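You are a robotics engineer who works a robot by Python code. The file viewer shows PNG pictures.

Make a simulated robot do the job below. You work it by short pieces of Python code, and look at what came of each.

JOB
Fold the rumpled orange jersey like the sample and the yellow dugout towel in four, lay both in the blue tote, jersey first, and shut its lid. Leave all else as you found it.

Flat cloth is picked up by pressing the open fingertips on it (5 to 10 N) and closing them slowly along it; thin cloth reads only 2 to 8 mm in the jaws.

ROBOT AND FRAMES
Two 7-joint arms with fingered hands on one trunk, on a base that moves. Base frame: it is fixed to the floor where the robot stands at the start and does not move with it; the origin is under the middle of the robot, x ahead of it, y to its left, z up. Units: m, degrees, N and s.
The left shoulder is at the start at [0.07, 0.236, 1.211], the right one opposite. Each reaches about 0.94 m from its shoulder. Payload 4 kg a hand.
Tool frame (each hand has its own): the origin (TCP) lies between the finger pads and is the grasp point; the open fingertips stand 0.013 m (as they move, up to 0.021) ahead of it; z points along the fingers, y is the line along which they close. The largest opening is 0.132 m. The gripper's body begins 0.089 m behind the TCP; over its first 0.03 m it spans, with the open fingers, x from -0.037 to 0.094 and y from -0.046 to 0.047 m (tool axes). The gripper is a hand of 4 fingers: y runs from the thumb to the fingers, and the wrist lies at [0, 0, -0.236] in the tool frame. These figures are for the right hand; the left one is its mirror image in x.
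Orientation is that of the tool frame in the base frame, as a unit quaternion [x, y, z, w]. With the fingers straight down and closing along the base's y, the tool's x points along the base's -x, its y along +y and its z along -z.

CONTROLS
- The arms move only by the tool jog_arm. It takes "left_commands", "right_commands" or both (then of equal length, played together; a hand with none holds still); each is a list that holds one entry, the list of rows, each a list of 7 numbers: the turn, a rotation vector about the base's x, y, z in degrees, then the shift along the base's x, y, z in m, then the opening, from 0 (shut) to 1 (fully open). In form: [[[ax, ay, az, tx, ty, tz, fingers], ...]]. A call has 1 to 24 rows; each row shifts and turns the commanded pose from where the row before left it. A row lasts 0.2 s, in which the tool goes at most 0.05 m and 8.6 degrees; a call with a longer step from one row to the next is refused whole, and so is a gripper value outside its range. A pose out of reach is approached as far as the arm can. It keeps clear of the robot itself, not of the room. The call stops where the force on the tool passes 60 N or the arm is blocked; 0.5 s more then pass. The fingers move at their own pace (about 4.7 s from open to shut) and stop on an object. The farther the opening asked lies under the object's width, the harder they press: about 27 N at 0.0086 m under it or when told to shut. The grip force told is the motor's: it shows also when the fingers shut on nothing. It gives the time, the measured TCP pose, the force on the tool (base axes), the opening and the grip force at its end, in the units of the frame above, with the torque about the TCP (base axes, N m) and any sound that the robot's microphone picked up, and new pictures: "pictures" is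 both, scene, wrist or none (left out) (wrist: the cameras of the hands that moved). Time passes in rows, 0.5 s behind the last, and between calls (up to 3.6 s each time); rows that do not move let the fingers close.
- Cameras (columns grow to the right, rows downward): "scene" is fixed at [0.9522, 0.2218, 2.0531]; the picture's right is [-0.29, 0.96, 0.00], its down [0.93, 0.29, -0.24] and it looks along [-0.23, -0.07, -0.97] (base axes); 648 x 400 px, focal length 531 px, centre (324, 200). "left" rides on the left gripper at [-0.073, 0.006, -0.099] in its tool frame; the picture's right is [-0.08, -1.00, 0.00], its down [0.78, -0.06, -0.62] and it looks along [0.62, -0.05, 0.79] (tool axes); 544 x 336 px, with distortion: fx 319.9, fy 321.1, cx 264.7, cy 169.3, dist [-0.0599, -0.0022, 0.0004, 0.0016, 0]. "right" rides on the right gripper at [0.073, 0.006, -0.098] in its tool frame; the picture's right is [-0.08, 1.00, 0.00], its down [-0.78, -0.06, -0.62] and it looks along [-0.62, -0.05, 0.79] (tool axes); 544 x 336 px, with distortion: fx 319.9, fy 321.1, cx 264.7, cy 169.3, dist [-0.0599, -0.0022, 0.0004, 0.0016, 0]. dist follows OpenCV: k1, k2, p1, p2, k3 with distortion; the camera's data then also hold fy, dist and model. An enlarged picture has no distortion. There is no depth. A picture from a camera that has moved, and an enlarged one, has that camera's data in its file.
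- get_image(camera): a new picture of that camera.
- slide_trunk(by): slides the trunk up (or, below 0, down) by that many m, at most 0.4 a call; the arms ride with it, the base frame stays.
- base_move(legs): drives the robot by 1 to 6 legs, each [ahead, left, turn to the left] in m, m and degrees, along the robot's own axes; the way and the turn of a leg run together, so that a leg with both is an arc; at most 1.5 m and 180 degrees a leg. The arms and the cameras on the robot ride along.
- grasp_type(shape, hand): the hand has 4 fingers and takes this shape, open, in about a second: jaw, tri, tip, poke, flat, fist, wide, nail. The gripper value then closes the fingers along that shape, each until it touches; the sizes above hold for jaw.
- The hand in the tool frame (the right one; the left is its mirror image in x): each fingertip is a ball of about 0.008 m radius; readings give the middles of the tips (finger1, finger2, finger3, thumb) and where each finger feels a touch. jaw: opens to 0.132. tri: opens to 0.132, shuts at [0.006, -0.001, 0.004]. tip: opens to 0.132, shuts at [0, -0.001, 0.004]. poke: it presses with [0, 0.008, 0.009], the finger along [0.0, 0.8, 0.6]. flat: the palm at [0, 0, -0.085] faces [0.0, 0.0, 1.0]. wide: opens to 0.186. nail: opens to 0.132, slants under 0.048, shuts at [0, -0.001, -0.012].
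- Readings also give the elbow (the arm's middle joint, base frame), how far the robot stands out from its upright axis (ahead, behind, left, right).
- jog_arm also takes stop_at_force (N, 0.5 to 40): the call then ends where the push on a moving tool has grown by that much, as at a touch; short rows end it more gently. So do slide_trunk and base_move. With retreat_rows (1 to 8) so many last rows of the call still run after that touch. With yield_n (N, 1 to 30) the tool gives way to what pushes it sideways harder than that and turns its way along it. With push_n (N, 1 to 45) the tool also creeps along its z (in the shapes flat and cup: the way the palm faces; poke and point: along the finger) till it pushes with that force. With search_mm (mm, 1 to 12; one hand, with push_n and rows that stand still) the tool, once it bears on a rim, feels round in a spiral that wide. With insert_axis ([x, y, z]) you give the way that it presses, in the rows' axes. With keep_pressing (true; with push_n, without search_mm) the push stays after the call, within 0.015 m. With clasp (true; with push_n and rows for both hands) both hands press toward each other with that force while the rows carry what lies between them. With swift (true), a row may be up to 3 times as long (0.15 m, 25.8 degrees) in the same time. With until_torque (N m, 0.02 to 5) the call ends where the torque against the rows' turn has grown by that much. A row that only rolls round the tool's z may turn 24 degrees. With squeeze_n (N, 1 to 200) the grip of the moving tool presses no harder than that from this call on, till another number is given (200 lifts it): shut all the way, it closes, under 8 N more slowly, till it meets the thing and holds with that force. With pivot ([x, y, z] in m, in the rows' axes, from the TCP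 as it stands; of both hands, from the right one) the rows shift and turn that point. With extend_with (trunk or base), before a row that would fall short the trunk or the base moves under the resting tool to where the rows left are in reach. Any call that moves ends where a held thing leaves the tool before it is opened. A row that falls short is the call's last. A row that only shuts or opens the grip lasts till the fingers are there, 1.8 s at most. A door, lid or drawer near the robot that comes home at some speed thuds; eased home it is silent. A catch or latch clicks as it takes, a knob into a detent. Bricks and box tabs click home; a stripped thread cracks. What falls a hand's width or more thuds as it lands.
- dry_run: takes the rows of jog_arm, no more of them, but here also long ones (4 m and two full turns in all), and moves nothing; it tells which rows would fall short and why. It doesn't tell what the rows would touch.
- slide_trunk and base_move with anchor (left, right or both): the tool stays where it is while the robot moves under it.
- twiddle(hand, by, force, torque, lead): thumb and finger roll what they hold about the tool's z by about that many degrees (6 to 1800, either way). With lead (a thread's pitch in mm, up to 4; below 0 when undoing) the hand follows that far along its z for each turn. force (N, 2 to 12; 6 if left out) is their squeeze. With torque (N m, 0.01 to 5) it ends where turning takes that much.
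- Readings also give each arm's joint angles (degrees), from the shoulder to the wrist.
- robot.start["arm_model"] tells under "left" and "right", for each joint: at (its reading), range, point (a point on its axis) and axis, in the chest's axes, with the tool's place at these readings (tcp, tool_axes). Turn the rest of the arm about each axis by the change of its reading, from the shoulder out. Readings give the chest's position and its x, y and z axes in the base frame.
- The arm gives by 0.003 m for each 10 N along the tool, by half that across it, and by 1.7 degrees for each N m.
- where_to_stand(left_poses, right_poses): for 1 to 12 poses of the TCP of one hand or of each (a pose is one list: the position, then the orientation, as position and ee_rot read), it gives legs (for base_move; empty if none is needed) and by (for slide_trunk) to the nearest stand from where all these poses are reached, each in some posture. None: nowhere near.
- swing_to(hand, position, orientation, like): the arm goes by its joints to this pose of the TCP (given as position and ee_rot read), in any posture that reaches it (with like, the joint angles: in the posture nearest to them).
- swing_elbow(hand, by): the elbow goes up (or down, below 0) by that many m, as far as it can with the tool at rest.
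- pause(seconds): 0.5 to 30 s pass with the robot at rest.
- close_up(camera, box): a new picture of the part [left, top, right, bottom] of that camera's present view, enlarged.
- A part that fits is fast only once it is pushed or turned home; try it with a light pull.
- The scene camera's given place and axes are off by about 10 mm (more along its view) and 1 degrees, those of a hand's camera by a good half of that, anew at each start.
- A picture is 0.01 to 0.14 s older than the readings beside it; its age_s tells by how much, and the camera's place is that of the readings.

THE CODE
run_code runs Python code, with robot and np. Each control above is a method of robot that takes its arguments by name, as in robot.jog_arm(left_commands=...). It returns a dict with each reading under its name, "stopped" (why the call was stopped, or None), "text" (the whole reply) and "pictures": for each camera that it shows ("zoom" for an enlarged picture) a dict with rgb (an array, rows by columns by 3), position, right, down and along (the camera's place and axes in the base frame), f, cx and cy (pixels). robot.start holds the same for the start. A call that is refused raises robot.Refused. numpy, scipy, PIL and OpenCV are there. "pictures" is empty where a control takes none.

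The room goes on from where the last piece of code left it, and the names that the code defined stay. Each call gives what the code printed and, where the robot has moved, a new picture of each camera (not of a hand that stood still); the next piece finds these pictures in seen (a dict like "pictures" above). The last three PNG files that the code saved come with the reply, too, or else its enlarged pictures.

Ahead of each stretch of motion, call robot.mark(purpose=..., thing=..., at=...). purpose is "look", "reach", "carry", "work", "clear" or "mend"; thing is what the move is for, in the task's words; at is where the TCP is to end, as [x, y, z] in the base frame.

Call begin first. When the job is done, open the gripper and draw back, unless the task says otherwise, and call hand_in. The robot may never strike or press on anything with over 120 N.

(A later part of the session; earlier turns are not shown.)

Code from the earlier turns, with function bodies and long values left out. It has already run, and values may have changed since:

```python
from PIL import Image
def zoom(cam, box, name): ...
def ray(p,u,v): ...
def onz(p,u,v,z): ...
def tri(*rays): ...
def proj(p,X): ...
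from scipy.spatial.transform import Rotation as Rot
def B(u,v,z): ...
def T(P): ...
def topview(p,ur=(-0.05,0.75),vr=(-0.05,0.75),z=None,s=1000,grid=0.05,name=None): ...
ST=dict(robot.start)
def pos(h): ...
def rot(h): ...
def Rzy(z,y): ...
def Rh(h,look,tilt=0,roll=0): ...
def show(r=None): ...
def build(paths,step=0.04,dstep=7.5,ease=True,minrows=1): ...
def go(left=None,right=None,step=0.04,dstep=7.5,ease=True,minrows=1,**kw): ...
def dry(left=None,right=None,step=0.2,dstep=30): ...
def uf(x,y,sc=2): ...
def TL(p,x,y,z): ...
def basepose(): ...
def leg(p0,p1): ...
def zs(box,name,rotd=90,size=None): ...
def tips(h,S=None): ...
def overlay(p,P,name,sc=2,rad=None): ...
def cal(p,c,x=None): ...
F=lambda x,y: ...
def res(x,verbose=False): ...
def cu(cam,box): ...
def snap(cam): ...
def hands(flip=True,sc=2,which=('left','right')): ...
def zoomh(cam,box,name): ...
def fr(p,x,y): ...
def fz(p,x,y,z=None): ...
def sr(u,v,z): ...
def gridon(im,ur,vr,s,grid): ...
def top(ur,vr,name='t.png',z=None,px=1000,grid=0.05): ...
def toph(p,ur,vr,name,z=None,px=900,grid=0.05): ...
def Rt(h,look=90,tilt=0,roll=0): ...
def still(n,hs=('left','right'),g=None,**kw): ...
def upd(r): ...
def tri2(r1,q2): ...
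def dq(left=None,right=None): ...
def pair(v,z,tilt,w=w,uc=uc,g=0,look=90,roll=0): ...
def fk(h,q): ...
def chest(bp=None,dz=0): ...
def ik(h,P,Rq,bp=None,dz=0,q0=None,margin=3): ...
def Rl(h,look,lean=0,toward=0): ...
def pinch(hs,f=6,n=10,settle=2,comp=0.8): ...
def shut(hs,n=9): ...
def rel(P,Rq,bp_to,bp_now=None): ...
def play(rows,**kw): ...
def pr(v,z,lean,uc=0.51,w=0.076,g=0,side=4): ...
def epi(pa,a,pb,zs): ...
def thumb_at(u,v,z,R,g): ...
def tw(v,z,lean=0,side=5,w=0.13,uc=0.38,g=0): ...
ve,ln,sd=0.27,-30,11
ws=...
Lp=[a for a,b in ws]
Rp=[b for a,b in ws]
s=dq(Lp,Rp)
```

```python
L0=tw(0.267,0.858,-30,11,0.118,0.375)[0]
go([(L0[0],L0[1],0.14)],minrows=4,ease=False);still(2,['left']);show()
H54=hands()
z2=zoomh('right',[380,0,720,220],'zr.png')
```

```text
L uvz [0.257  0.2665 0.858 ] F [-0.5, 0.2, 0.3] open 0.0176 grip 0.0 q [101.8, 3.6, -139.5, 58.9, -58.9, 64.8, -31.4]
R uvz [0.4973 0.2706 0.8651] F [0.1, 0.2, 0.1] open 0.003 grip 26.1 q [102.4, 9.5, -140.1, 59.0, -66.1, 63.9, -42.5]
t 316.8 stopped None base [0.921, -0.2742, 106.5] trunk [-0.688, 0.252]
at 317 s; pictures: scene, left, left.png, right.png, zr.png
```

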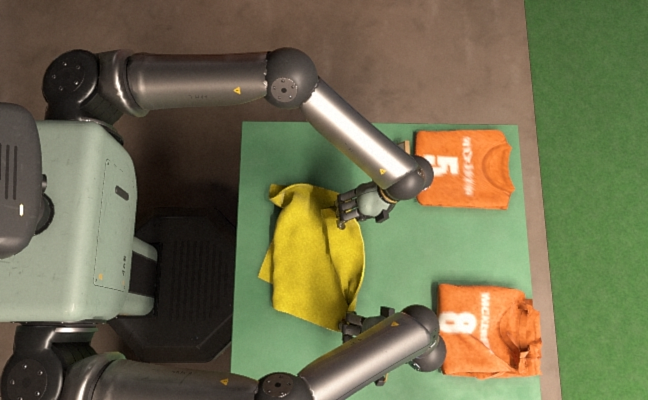

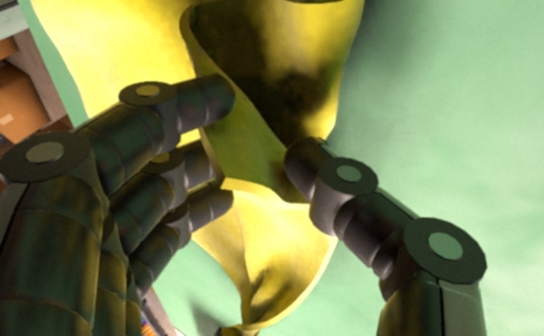

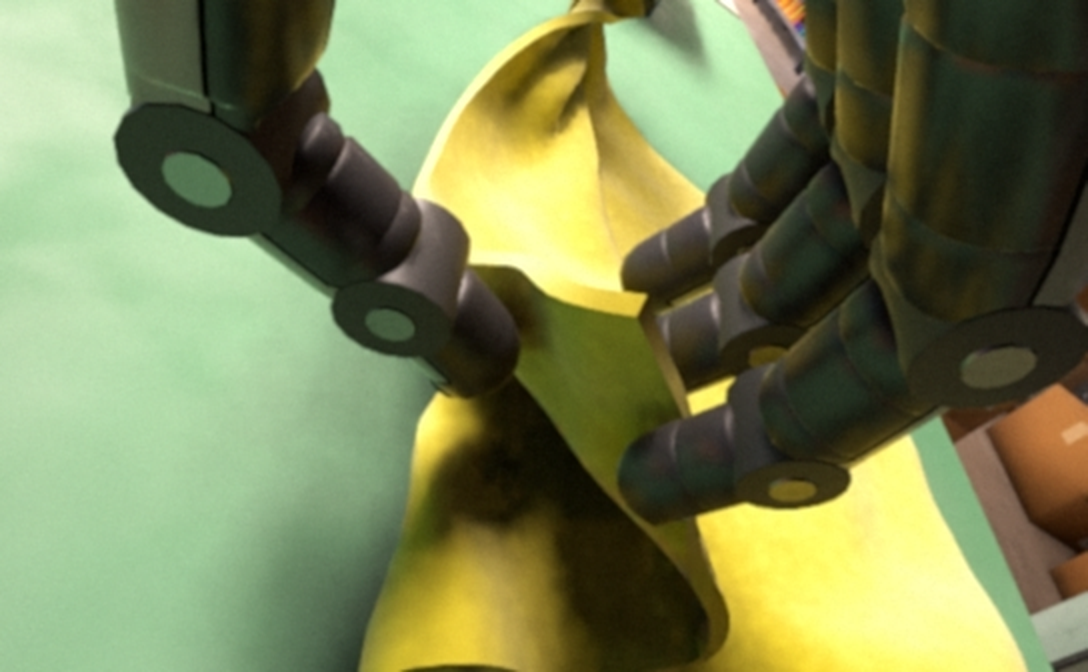

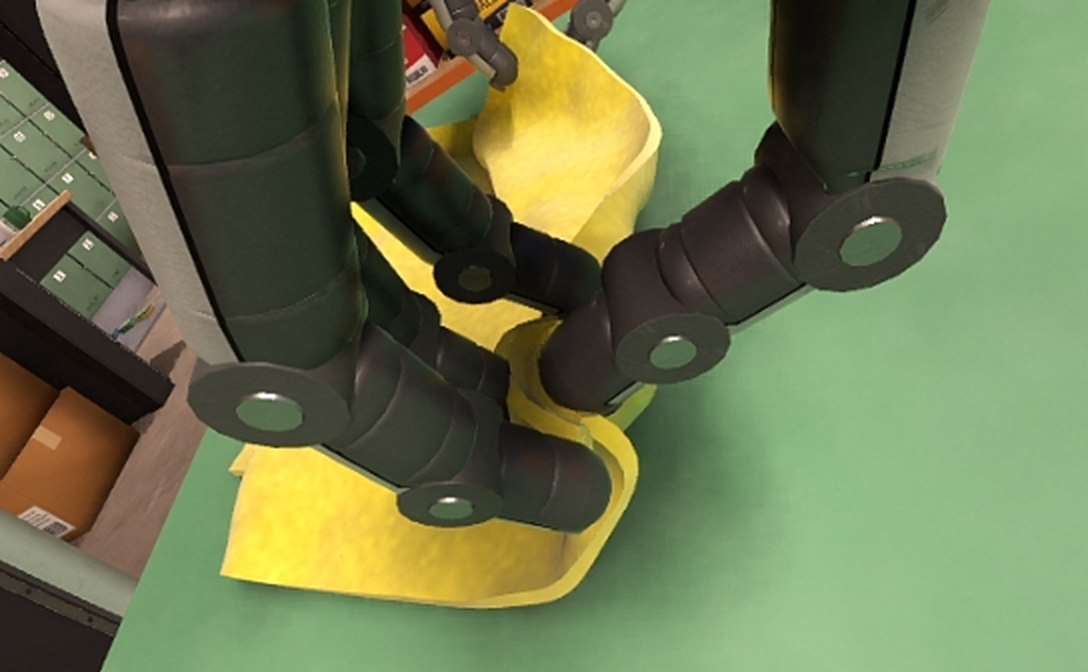

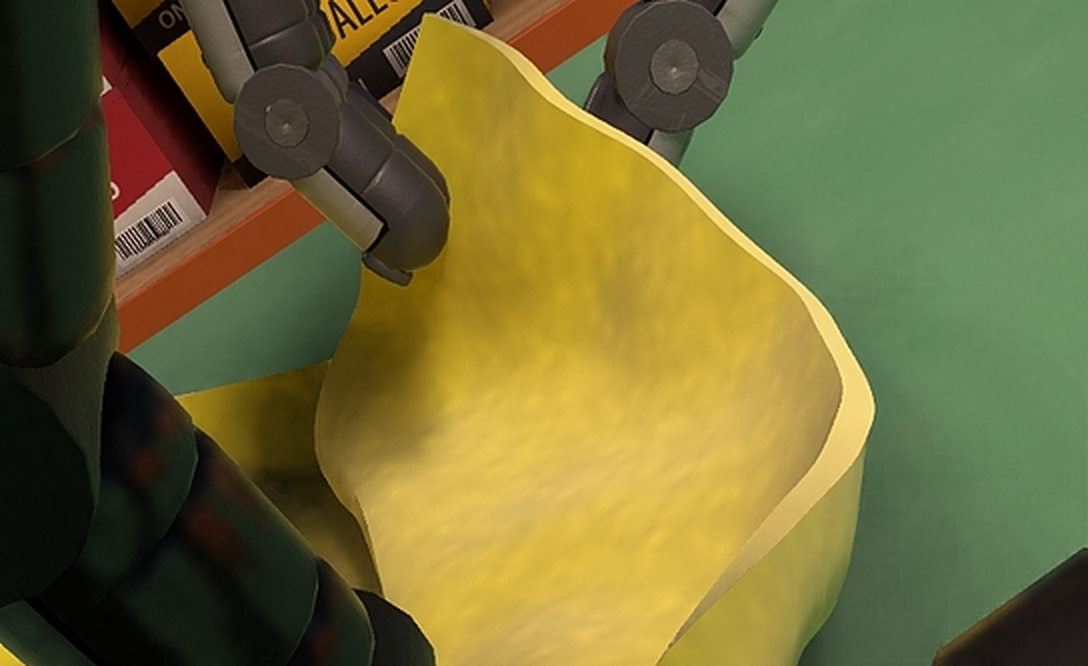

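```python
z1=zoomh('left',[330,240,760,520],'zl.png')
X,e=tri(fr(H54['left'],642,308),fr(z2,424,18));print(T(X).round(4),e)
print(rot('left').inv().apply(X-pos('left')))
print([T(x).round(3).tolist() for x in tips('left')])
top((0.12,0.36),(0.14,0.34),'top.png',0.85,900,0.02)
```

```text
[0.2463 0.2656 0.8787] [0.0002782954833886578, 0.00027829548338877434]
[-0.00717907  0.01105529 -0.01924805]
[[0.236, 0.246, 0.858], [0.257, 0.249, 0.861], [0.281, 0.252, 0.866], [0.257, 0.281, 0.846]]
at 317 s; pictures: zl.png, top.png
```

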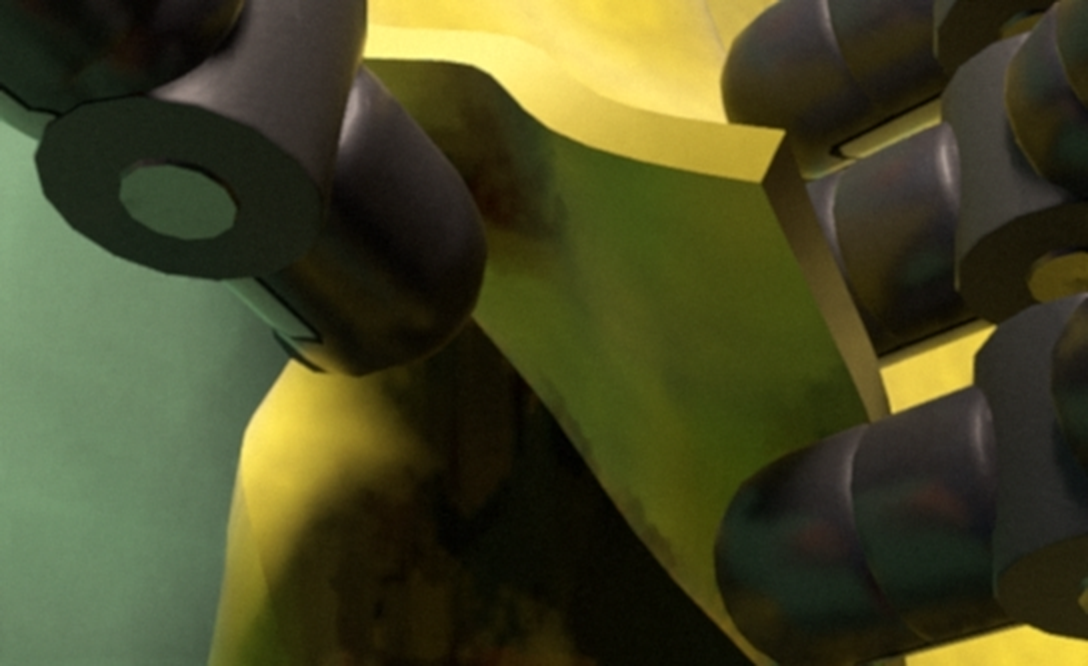

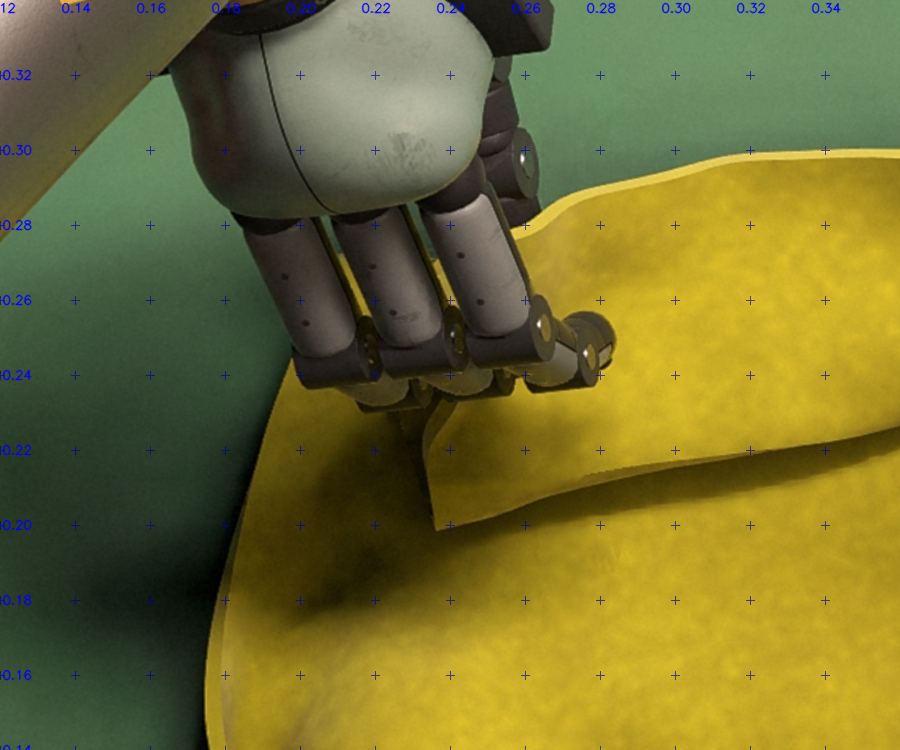

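```python
R0=rot('left');P1=pos('left')+R0.apply([0.003,0.006,-0.008])
go([(P1,R0,0.14)],minrows=2,ease=False)
z1=zoomh('left',[330,240,760,520],'zl0.png')
shut(['left'],4)
H55=hands(which=['left'])
z2=zoomh('right',[380,0,720,220],'zr.png')
```

```text
L uvz [0.2581 0.2656 0.8678] F [-0.5, 0.3, -0.1] open 0.0022 grip 26.7 q [103.0, 3.8, -139.1, 59.8, -59.5, 65.1, -31.3]
R uvz [0.4974 0.2706 0.8651] F [0.0, 0.1, 0.0] open 0.003 grip 26.7 q [102.4, 9.5, -140.1, 59.0, -66.1, 63.9, -42.5]
t 319.5 stopped None base [0.921, -0.2742, 106.5] trunk [-0.688, 0.252]
left [[-0.0229, -0.0032, -0.0013], [0.0002, 0.0137, 0.0046], [0.0227, -0.0021, 0.0003], [0.0004, -0.0019, -0.0006]] None
at 319 s; pictures: scene, left, zl0.png, left.png, zr.png
```

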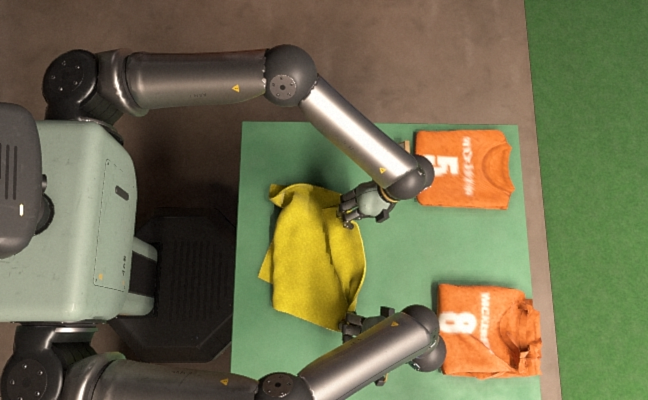

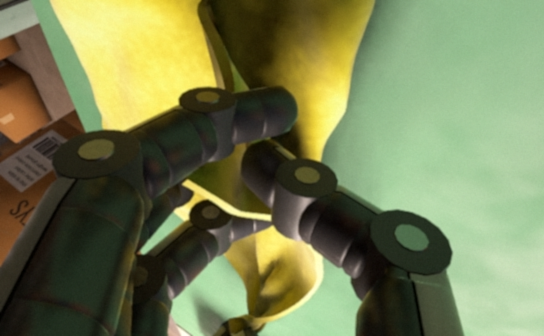

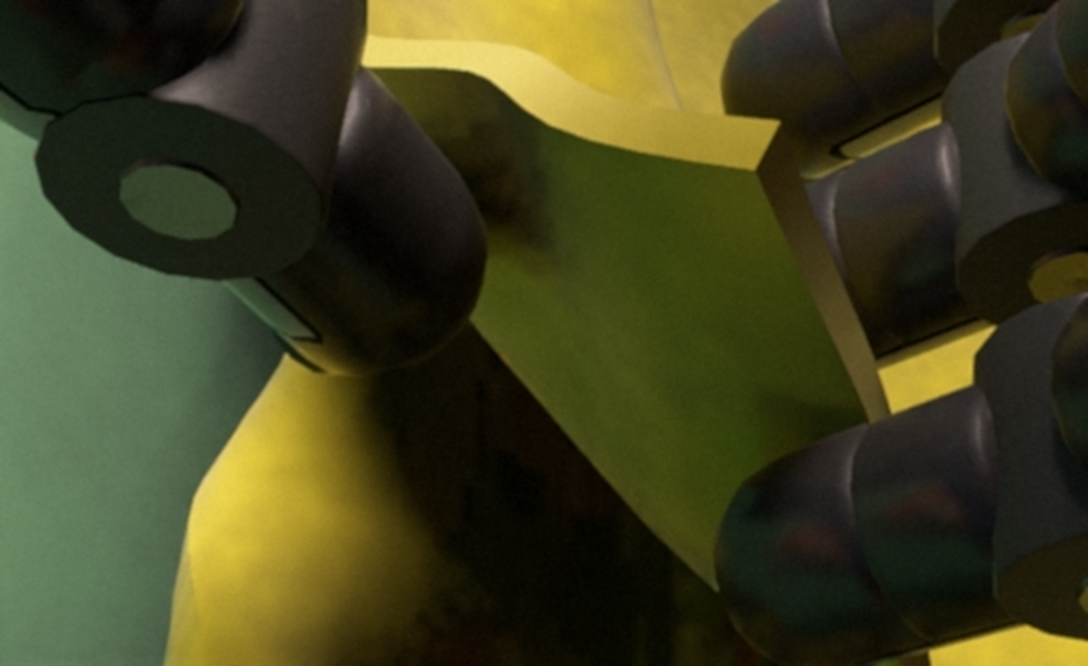

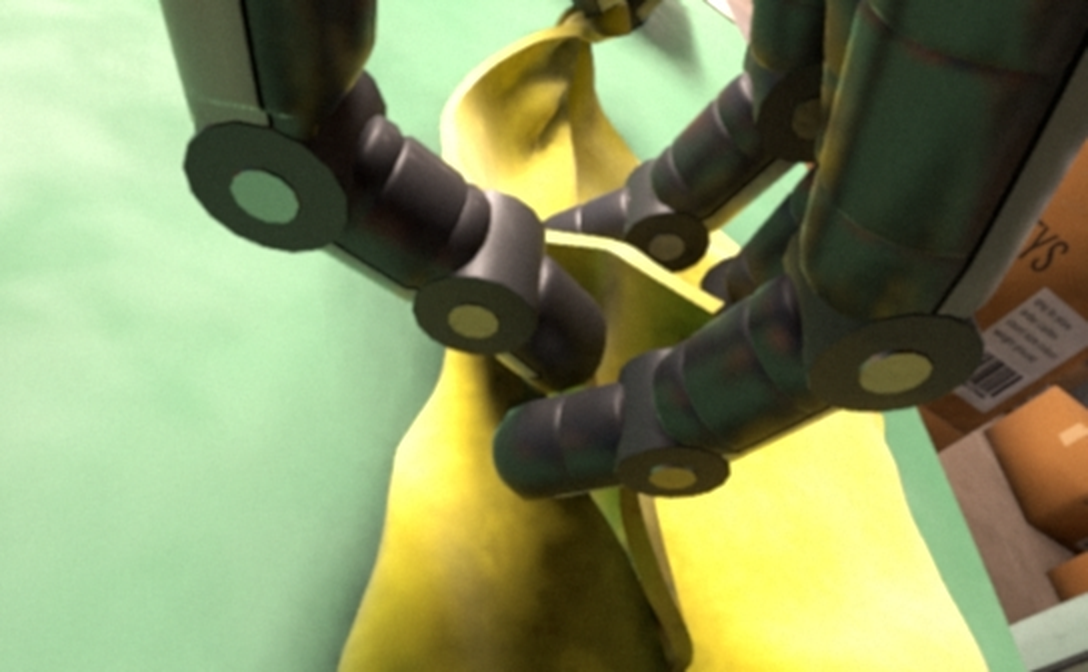

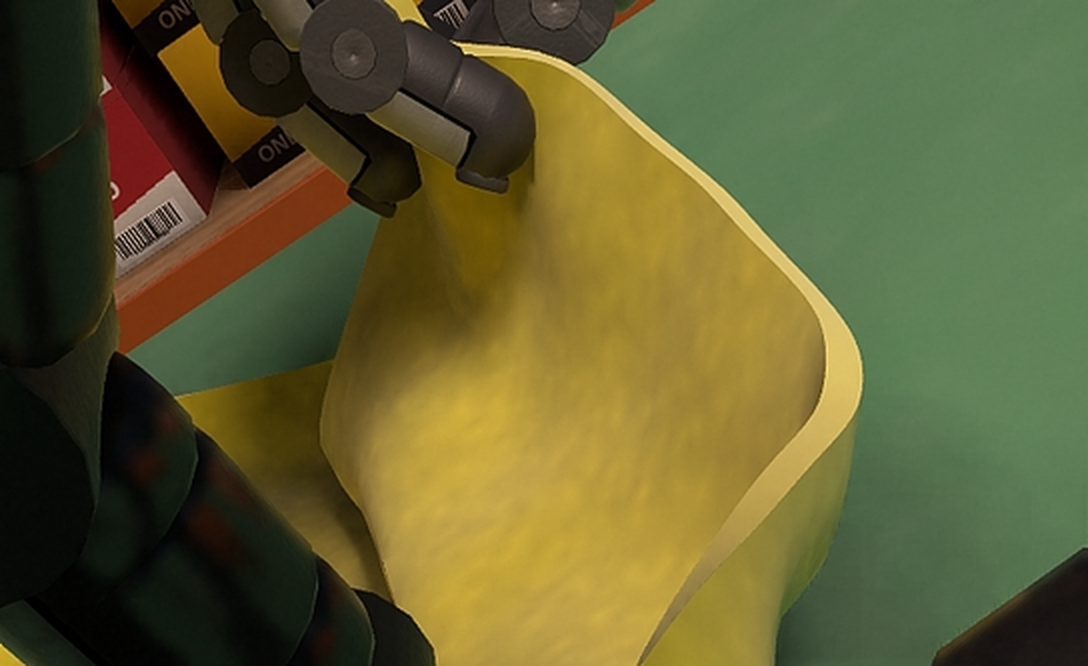

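```python
ws=[tw(0.235,0.95,-18,11,0.121,0.377),tw(0.17,1.13,-5,16,0.124,0.385),tw(0.13,1.34,0,28,0.127,0.395)]
Lp=[a for a,b in ws];Rp=[b for a,b in ws]
s=dq(Lp,Rp);print(s)
if 'every' in s:
    robot.mark(purpose='work',thing='yellow dugout towel',at=list(map(float,Rp[-1][0])))
    go(Lp,Rp,step=0.035);show()
    H56=hands()
    p=cu('scene',[190,90,370,360]);Image.fromarray(p['rgb']).resize((p['rgb'].shape[1]*2,p['rgb'].shape[0]*2),Image.LANCZOS).save('zs.png')
```

```text
every row is in reach
L uvz [0.2686 0.1292 1.3406] F [-0.6, -0.1, -0.2] open 0.0004 grip 26.8 q [154.4, 36.3, -104.9, 97.3, -71.8, 65.9, -9.7]
R uvz [0.5221 0.1293 1.3404] F [0.3, 0.3, -0.6] open 0.0012 grip 26.9 q [167.7, 39.6, -126.4, 96.3, -77.2, 74.3, -29.2]
t 323.2 stopped None base [0.921, -0.2743, 106.5] trunk [-0.688, 0.252]
at 324 s; pictures: scene, right, left, left.png, right.png, zs.png
```

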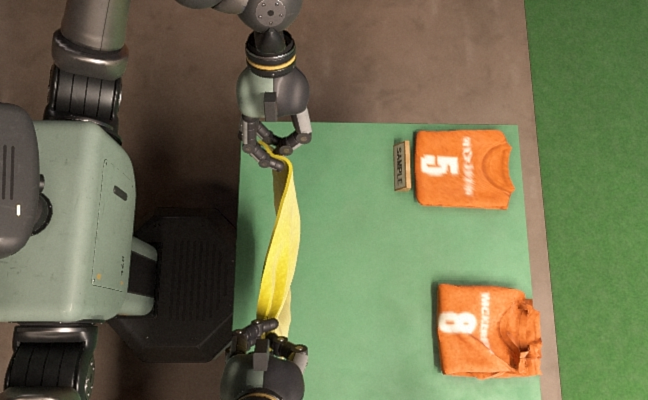

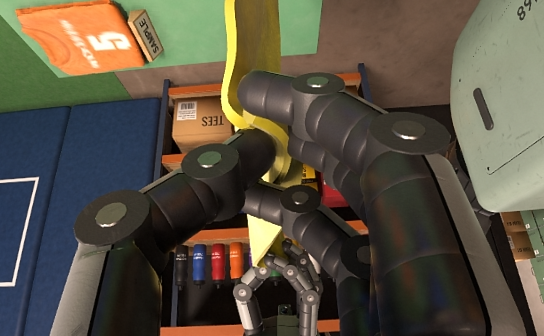

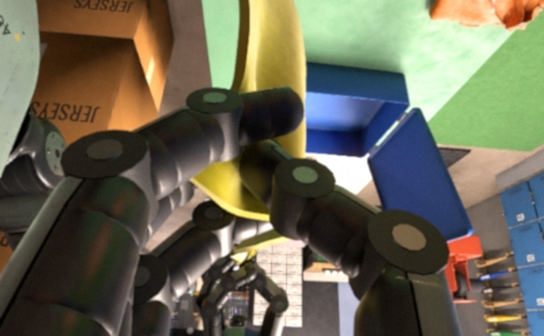

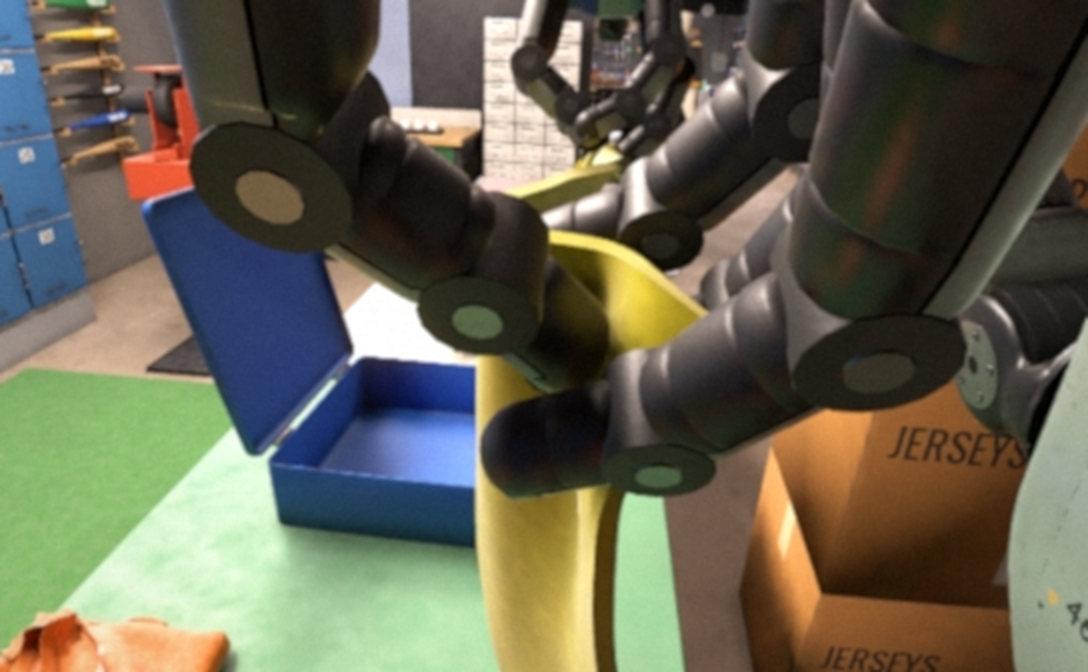

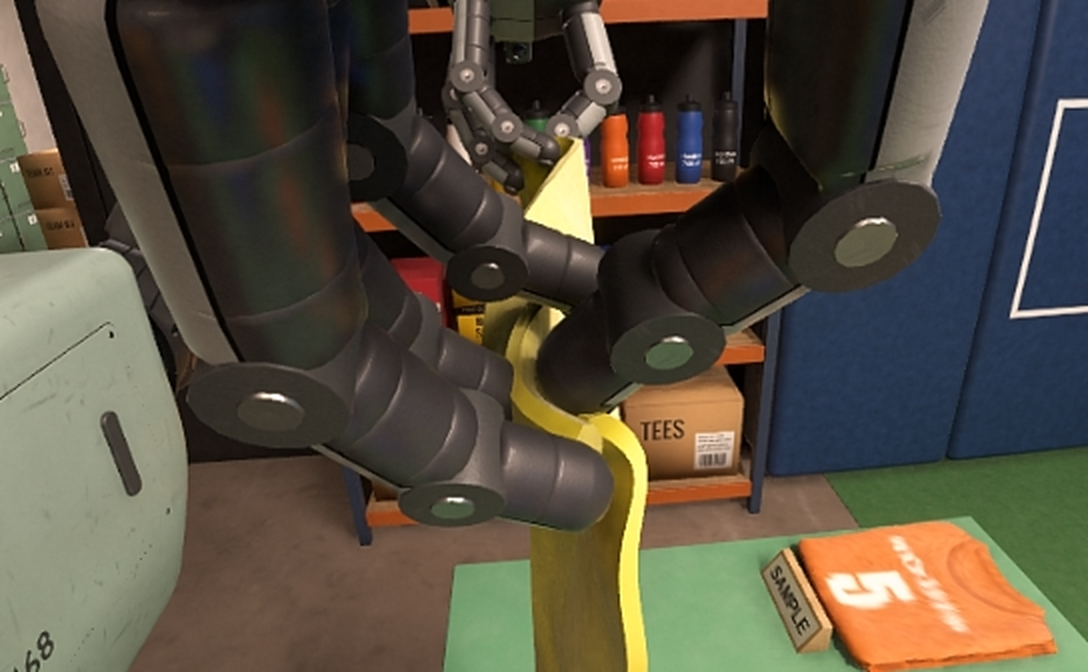

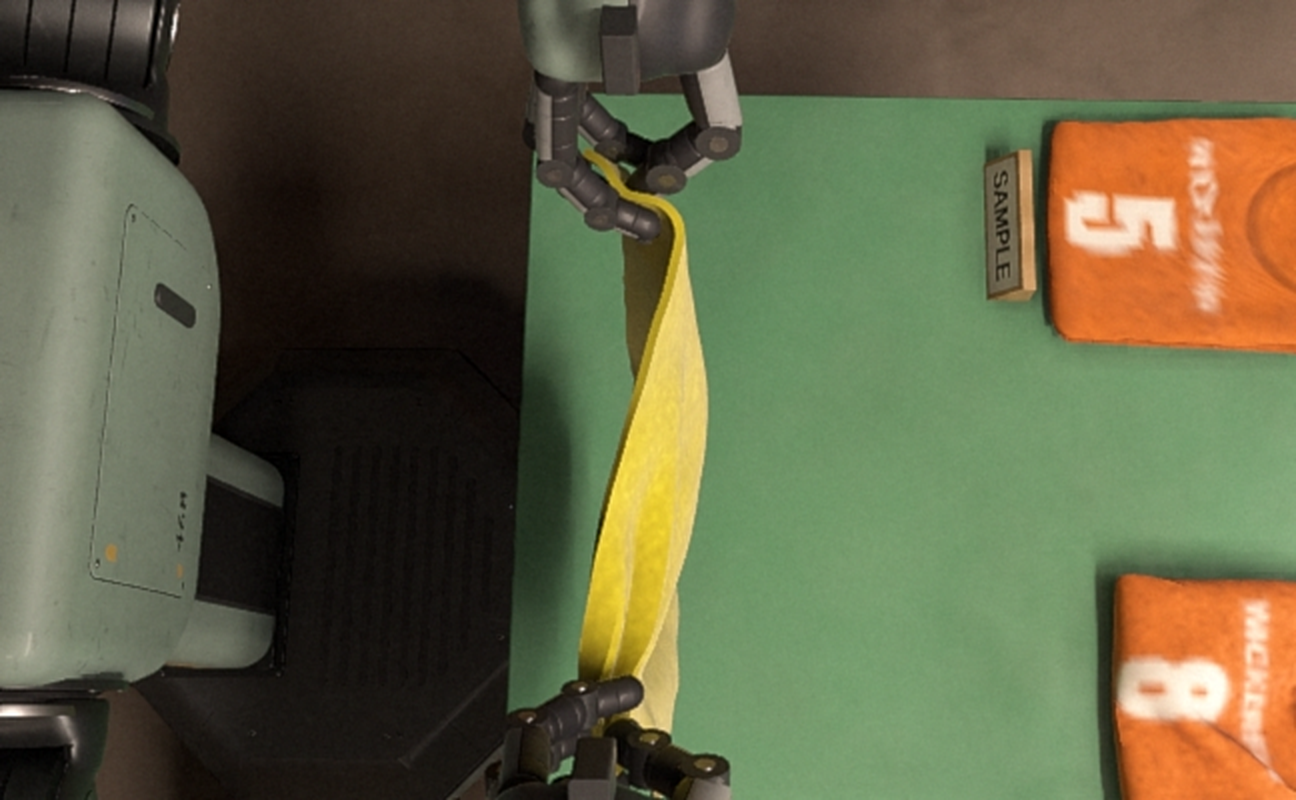

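```python
uc=0.40
ws=[tw(0.085,1.315,0,26,0.132,uc),tw(0.13,1.27,0,24,0.133,uc),tw(0.23,1.195,0,20,0.133,uc),tw(0.32,1.115,0,15,0.133,uc),tw(0.39,1.045,5,10,0.133,uc)]
Lp=[a for a,b in ws];Rp=[b for a,b in ws]
s=dq(Lp,Rp);print(s)
if 'every' in s:
    robot.mark(purpose='work',thing='yellow dugout towel',at=list(map(float,Rp[-1][0])))
    go(Lp,Rp,step=0.025);show()
    H57=hands()
    top((0,0.66),(-0.05,0.75),'top.png')
```

```text
every row is in reach
L uvz [0.2669 0.3904 1.0445] F [2.1, 0.6, 0.1] open 0.0 grip 27.7 q [121.9, 10.4, -127.5, 67.7, -59.0, 41.6, -28.5]
R uvz [0.5324 0.3891 1.0446] F [-2.1, -0.3, -0.2] open 0.0006 grip 27.5 q [122.7, 23.2, -127.7, 71.7, -63.9, 38.6, -39.4]
t 330.6 stopped None base [0.921, -0.2742, 106.5] trunk [-0.688, 0.252]
at 332 s; pictures: scene, right, left, left.png, right.png, top.png
```

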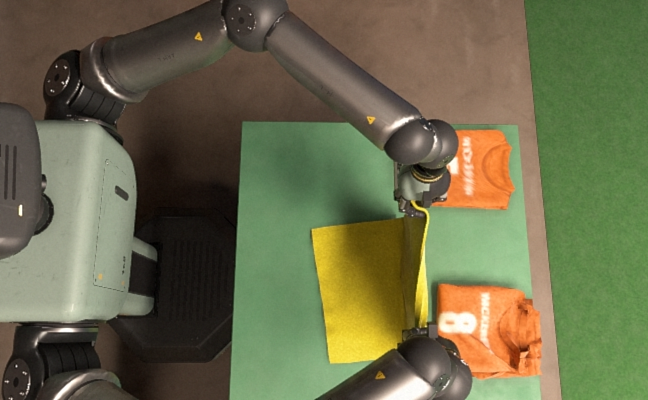

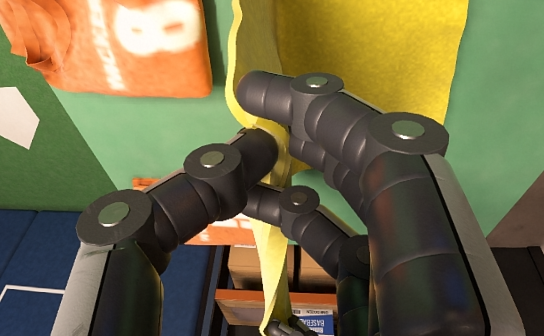

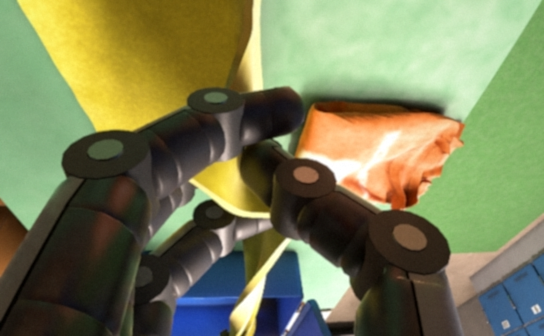

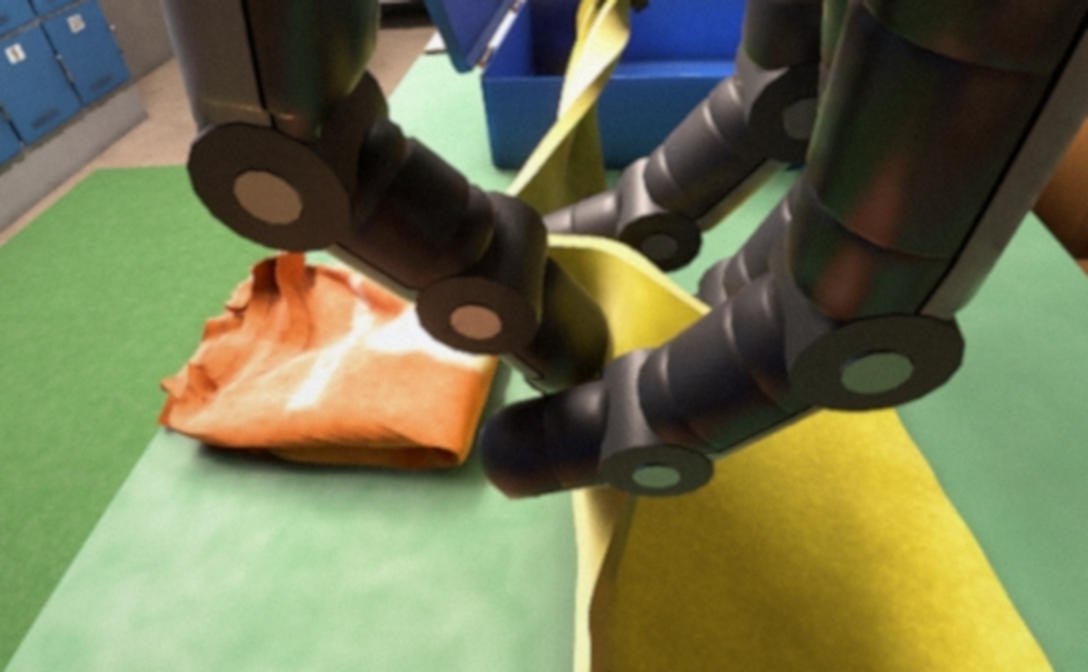

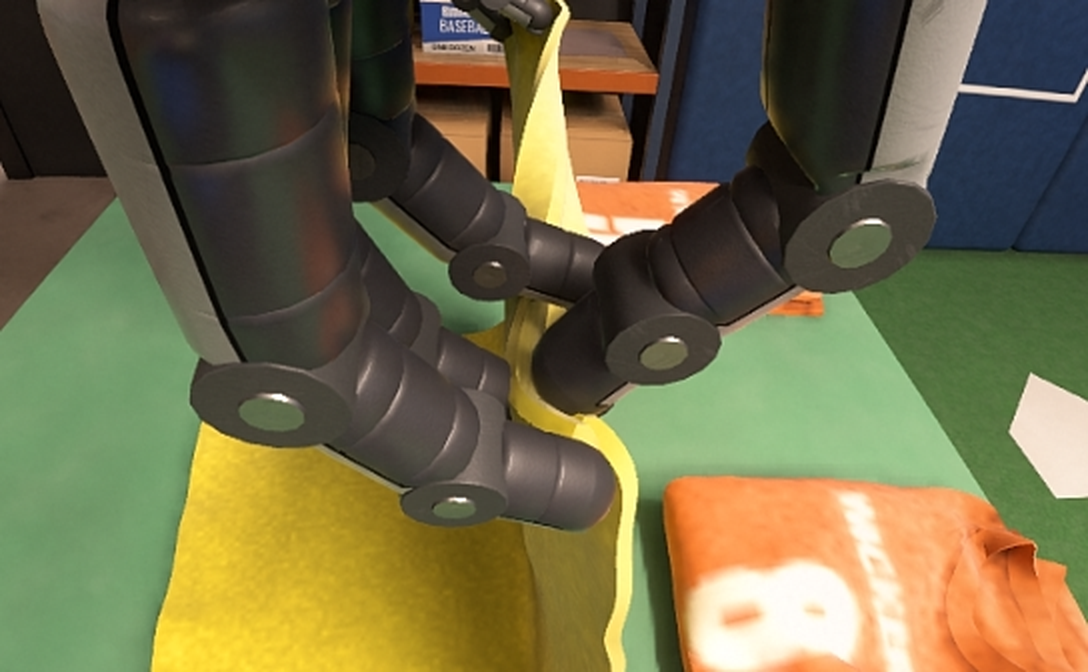

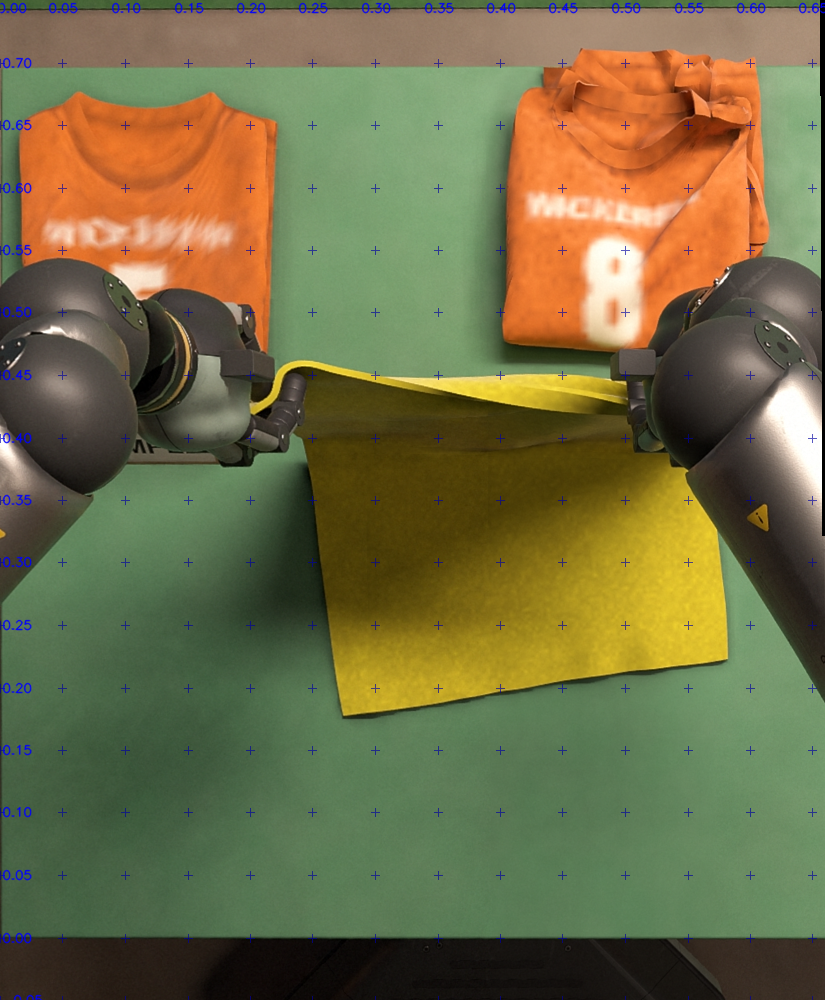

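```python
def RLf(yaw,lean,side): return Rot.from_rotvec([0,0,np.radians(yaw)])*pr(0,0,lean,side=side)[0][1]
def RRf(yaw,lean,side): return Rot.from_rotvec([0,0,np.radians(yaw)])*pr(0,0,lean,side=side)[1][1]
Lp=[(B(0.274,0.335,0.985),RLf(3,12,8),0),(B(0.282,0.27,0.92),RLf(6,20,5),0),(B(0.289,0.222,0.865),RLf(8,25,3),0)]
Rp=[(B(0.532,0.368,0.955),RRf(3,8,8),0),(B(0.537,0.328,0.897),RRf(6,10,5),0),(B(0.541,0.297,0.857),RRf(8,8,3),0)]
s=dq(Lp,Rp);print(s)
if 'every' in s:
    robot.mark(purpose='work',thing='yellow dugout towel',at=list(map(float,Rp[-1][0])))
    go(Lp,Rp,step=0.025);show()
    H58=hands()
    top((0.15,0.66),(0.05,0.55),'top.png',0.81,900,0.02)
```

```text
every row is in reach
L uvz [0.2892 0.2217 0.8653] F [0.4, 0.4, 0.3] open 0.0 grip 27.1 q [113.0, 10.5, -126.3, 119.6, -58.3, -19.3, 21.6]
R uvz [0.5414 0.2979 0.8579] F [-0.3, -0.3, 0.2] open 0.0 grip 27.2 q [109.1, 34.2, -126.4, 99.3, -55.3, 6.2, -34.2]
t 335.3 stopped None base [0.921, -0.2742, 106.5] trunk [-0.688, 0.252]
at 335 s; pictures: scene, right, left, left.png, right.png, top.png
```

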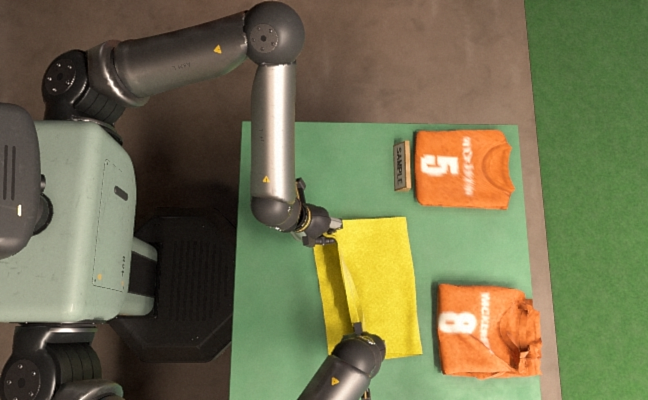

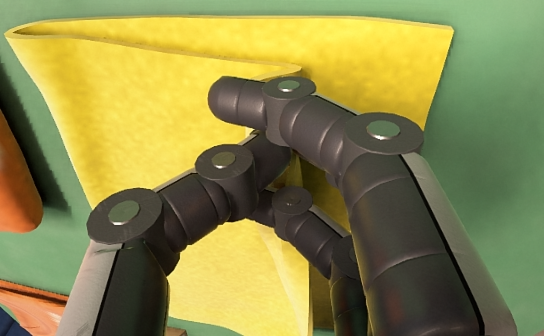

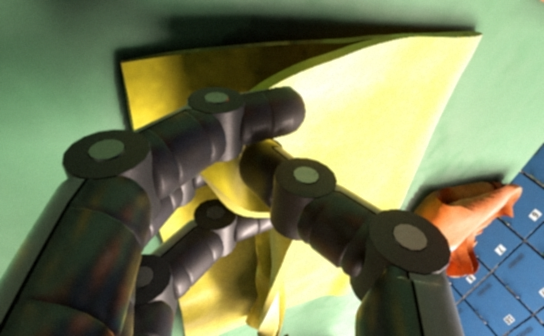

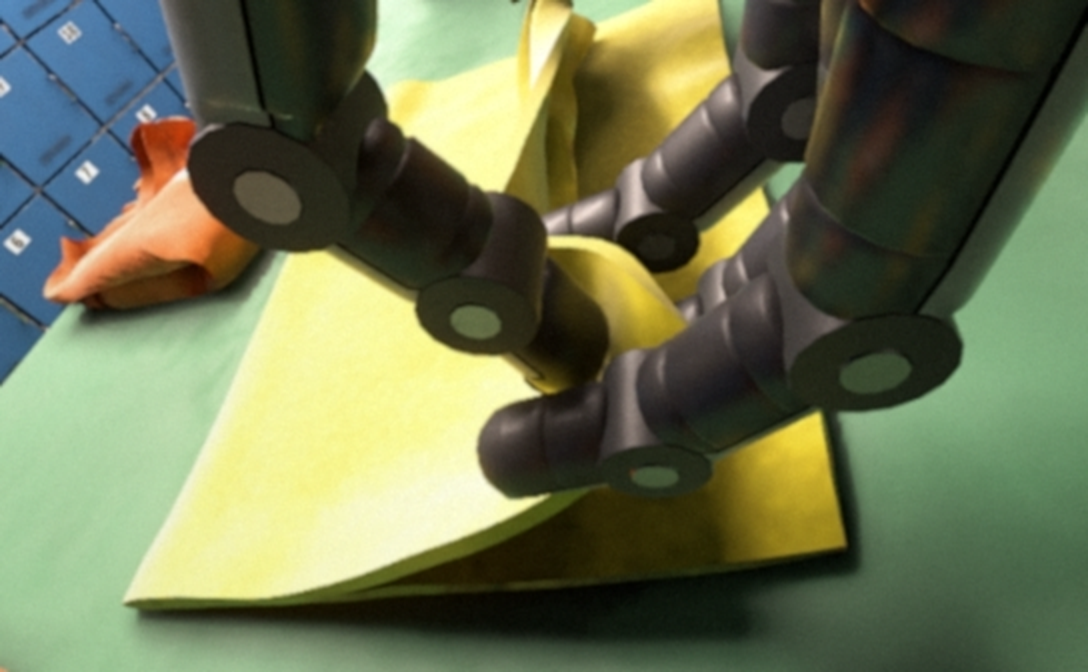

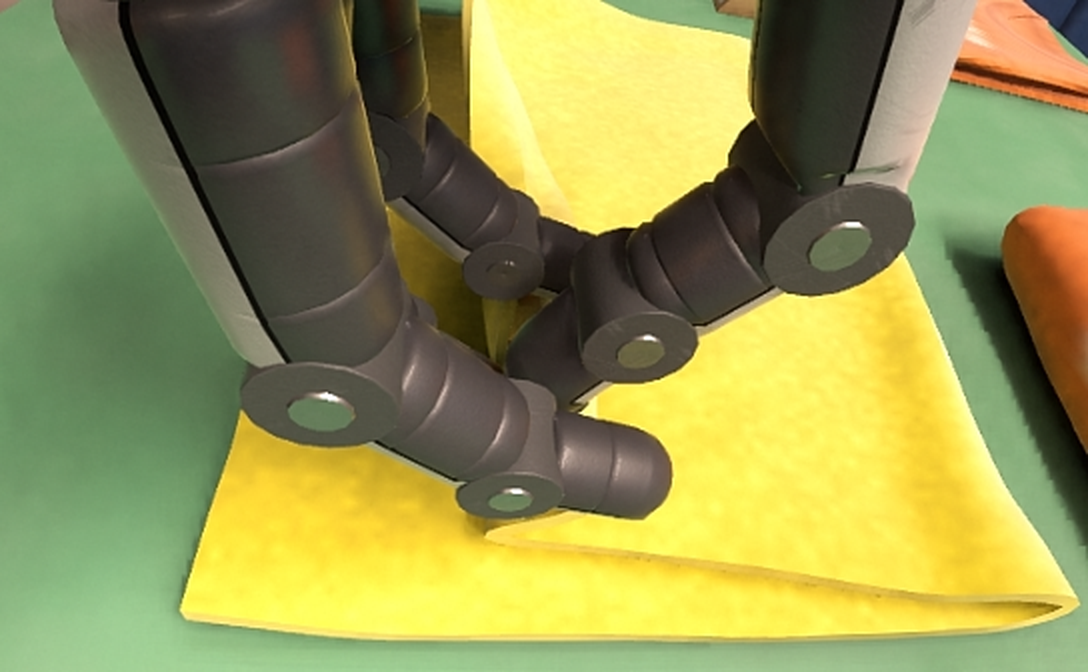

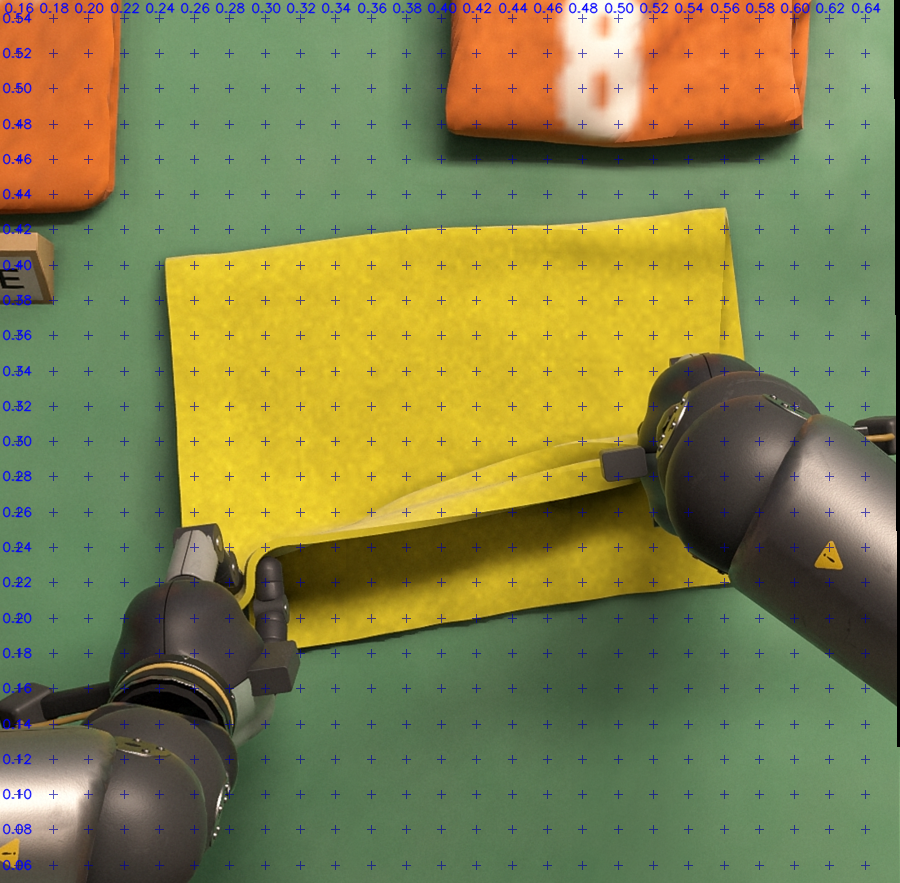

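```python
Rr=H58['right'];Ll=H58['left']
print('right low corner',fz(Rr,183,612,0.805),'fold',fz(Rr,1077,603,0.81),'pleat',[fz(Rr,487,535,z) for z in(0.812,0.82,0.83)])
print('left low corner',fz(Ll,846,547,0.805),'fold',fz(Ll,125,603,0.81))
z2=zoomh('right',[380,240,800,600],'zr.png')
z1=zoomh('left',[420,0,720,220],'zl.png')
print(ST['right_fingertips'])
```

```text
right low corner [0.5799 0.2242 0.805 ] fold [0.5557 0.4407 0.81  ] pleat [array([0.5559, 0.2861, 0.812 ]), array([0.5596, 0.2862, 0.82  ]), array([0.5641, 0.2863, 0.83  ])]
left low corner [0.2764 0.181  0.805 ] fold [0.2445 0.4074 0.81  ]
[[0.0229, -0.0077, -0.0014], [-0.0005, 0.0191, 0.008], [-0.0234, -0.0073, -0.0014], [-0.0002, 0.0039, -0.001]]
at 335 s; pictures: zr.png, zl.png
```

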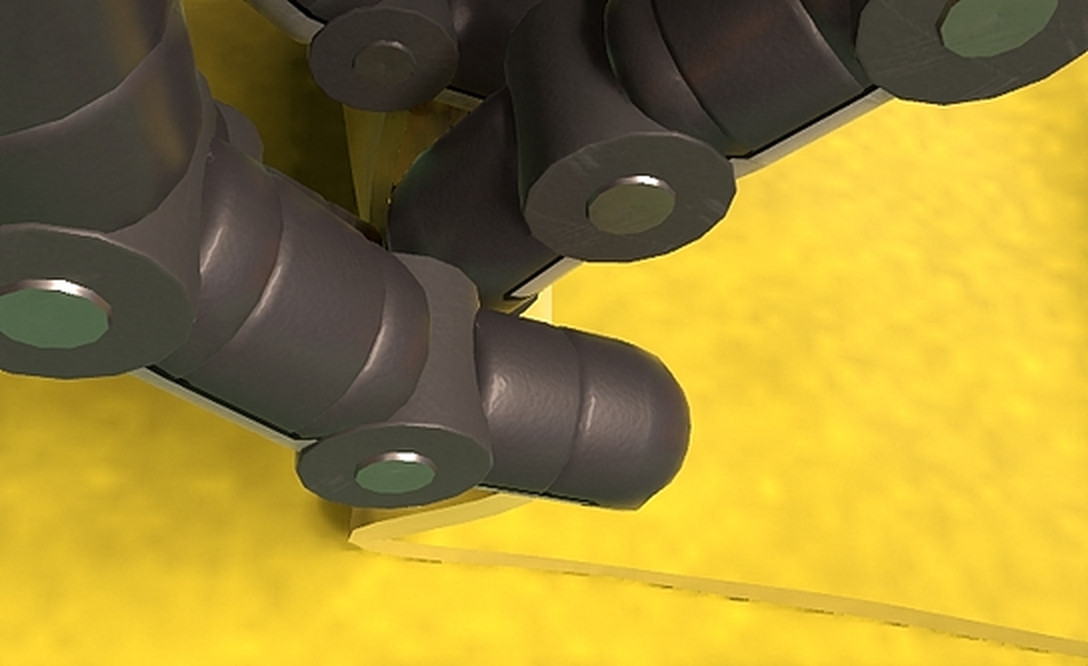

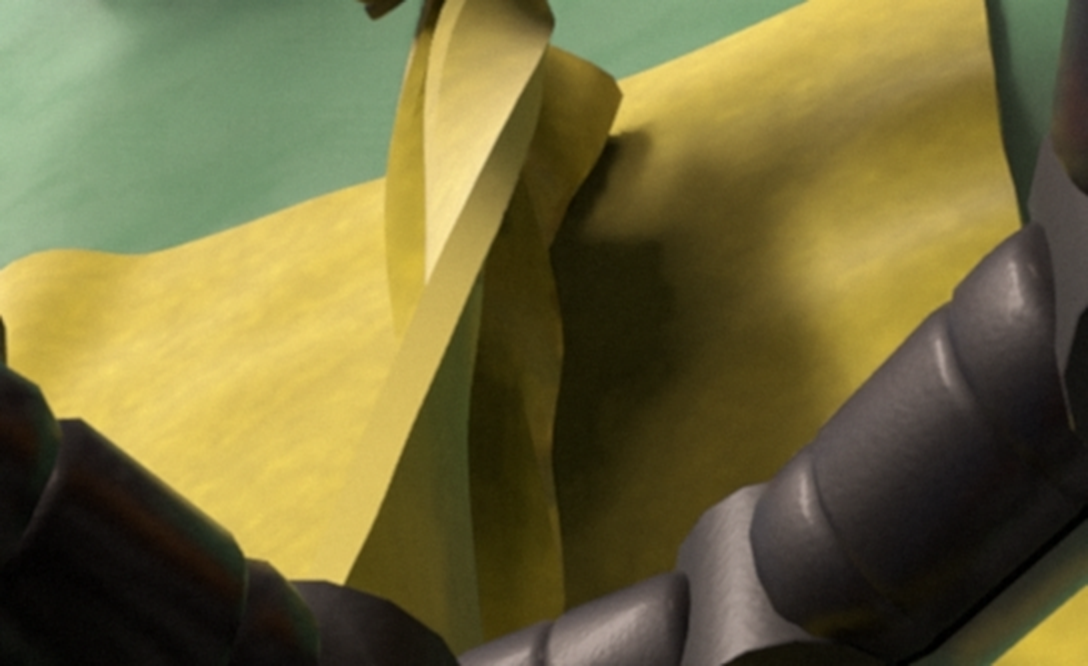

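```python
Lp=[(B(0.288,0.207,0.838),RLf(8,25,3),0)]
Rp=[(B(0.553,0.256,0.843),RRf(8,18,3),0)]
s=dq(Lp,Rp);print(s)
if 'every' in s:
    go(Lp,Rp,step=0.014);show()
    H59=hands()
    top((0.15,0.66),(0.05,0.55),'top.png',0.81,900,0.02)
```

```text
every row is in reach
L uvz [0.2887 0.2071 0.838 ] F [3.5, 1.4, 0.1] open 0.0 grip 27.1 q [109.8, 9.1, -128.0, 120.1, -57.8, -23.4, 23.3]
R uvz [0.5521 0.2558 0.8436] F [-3.1, -1.0, 0.1] open 0.0 grip 26.8 q [106.7, 45.1, -124.8, 115.7, -52.6, -12.9, -31.9]
t 336.8 stopped None base [0.921, -0.2742, 106.5] trunk [-0.688, 0.252]
at 337 s; pictures: scene, right, left, left.png, right.png, top.png
```

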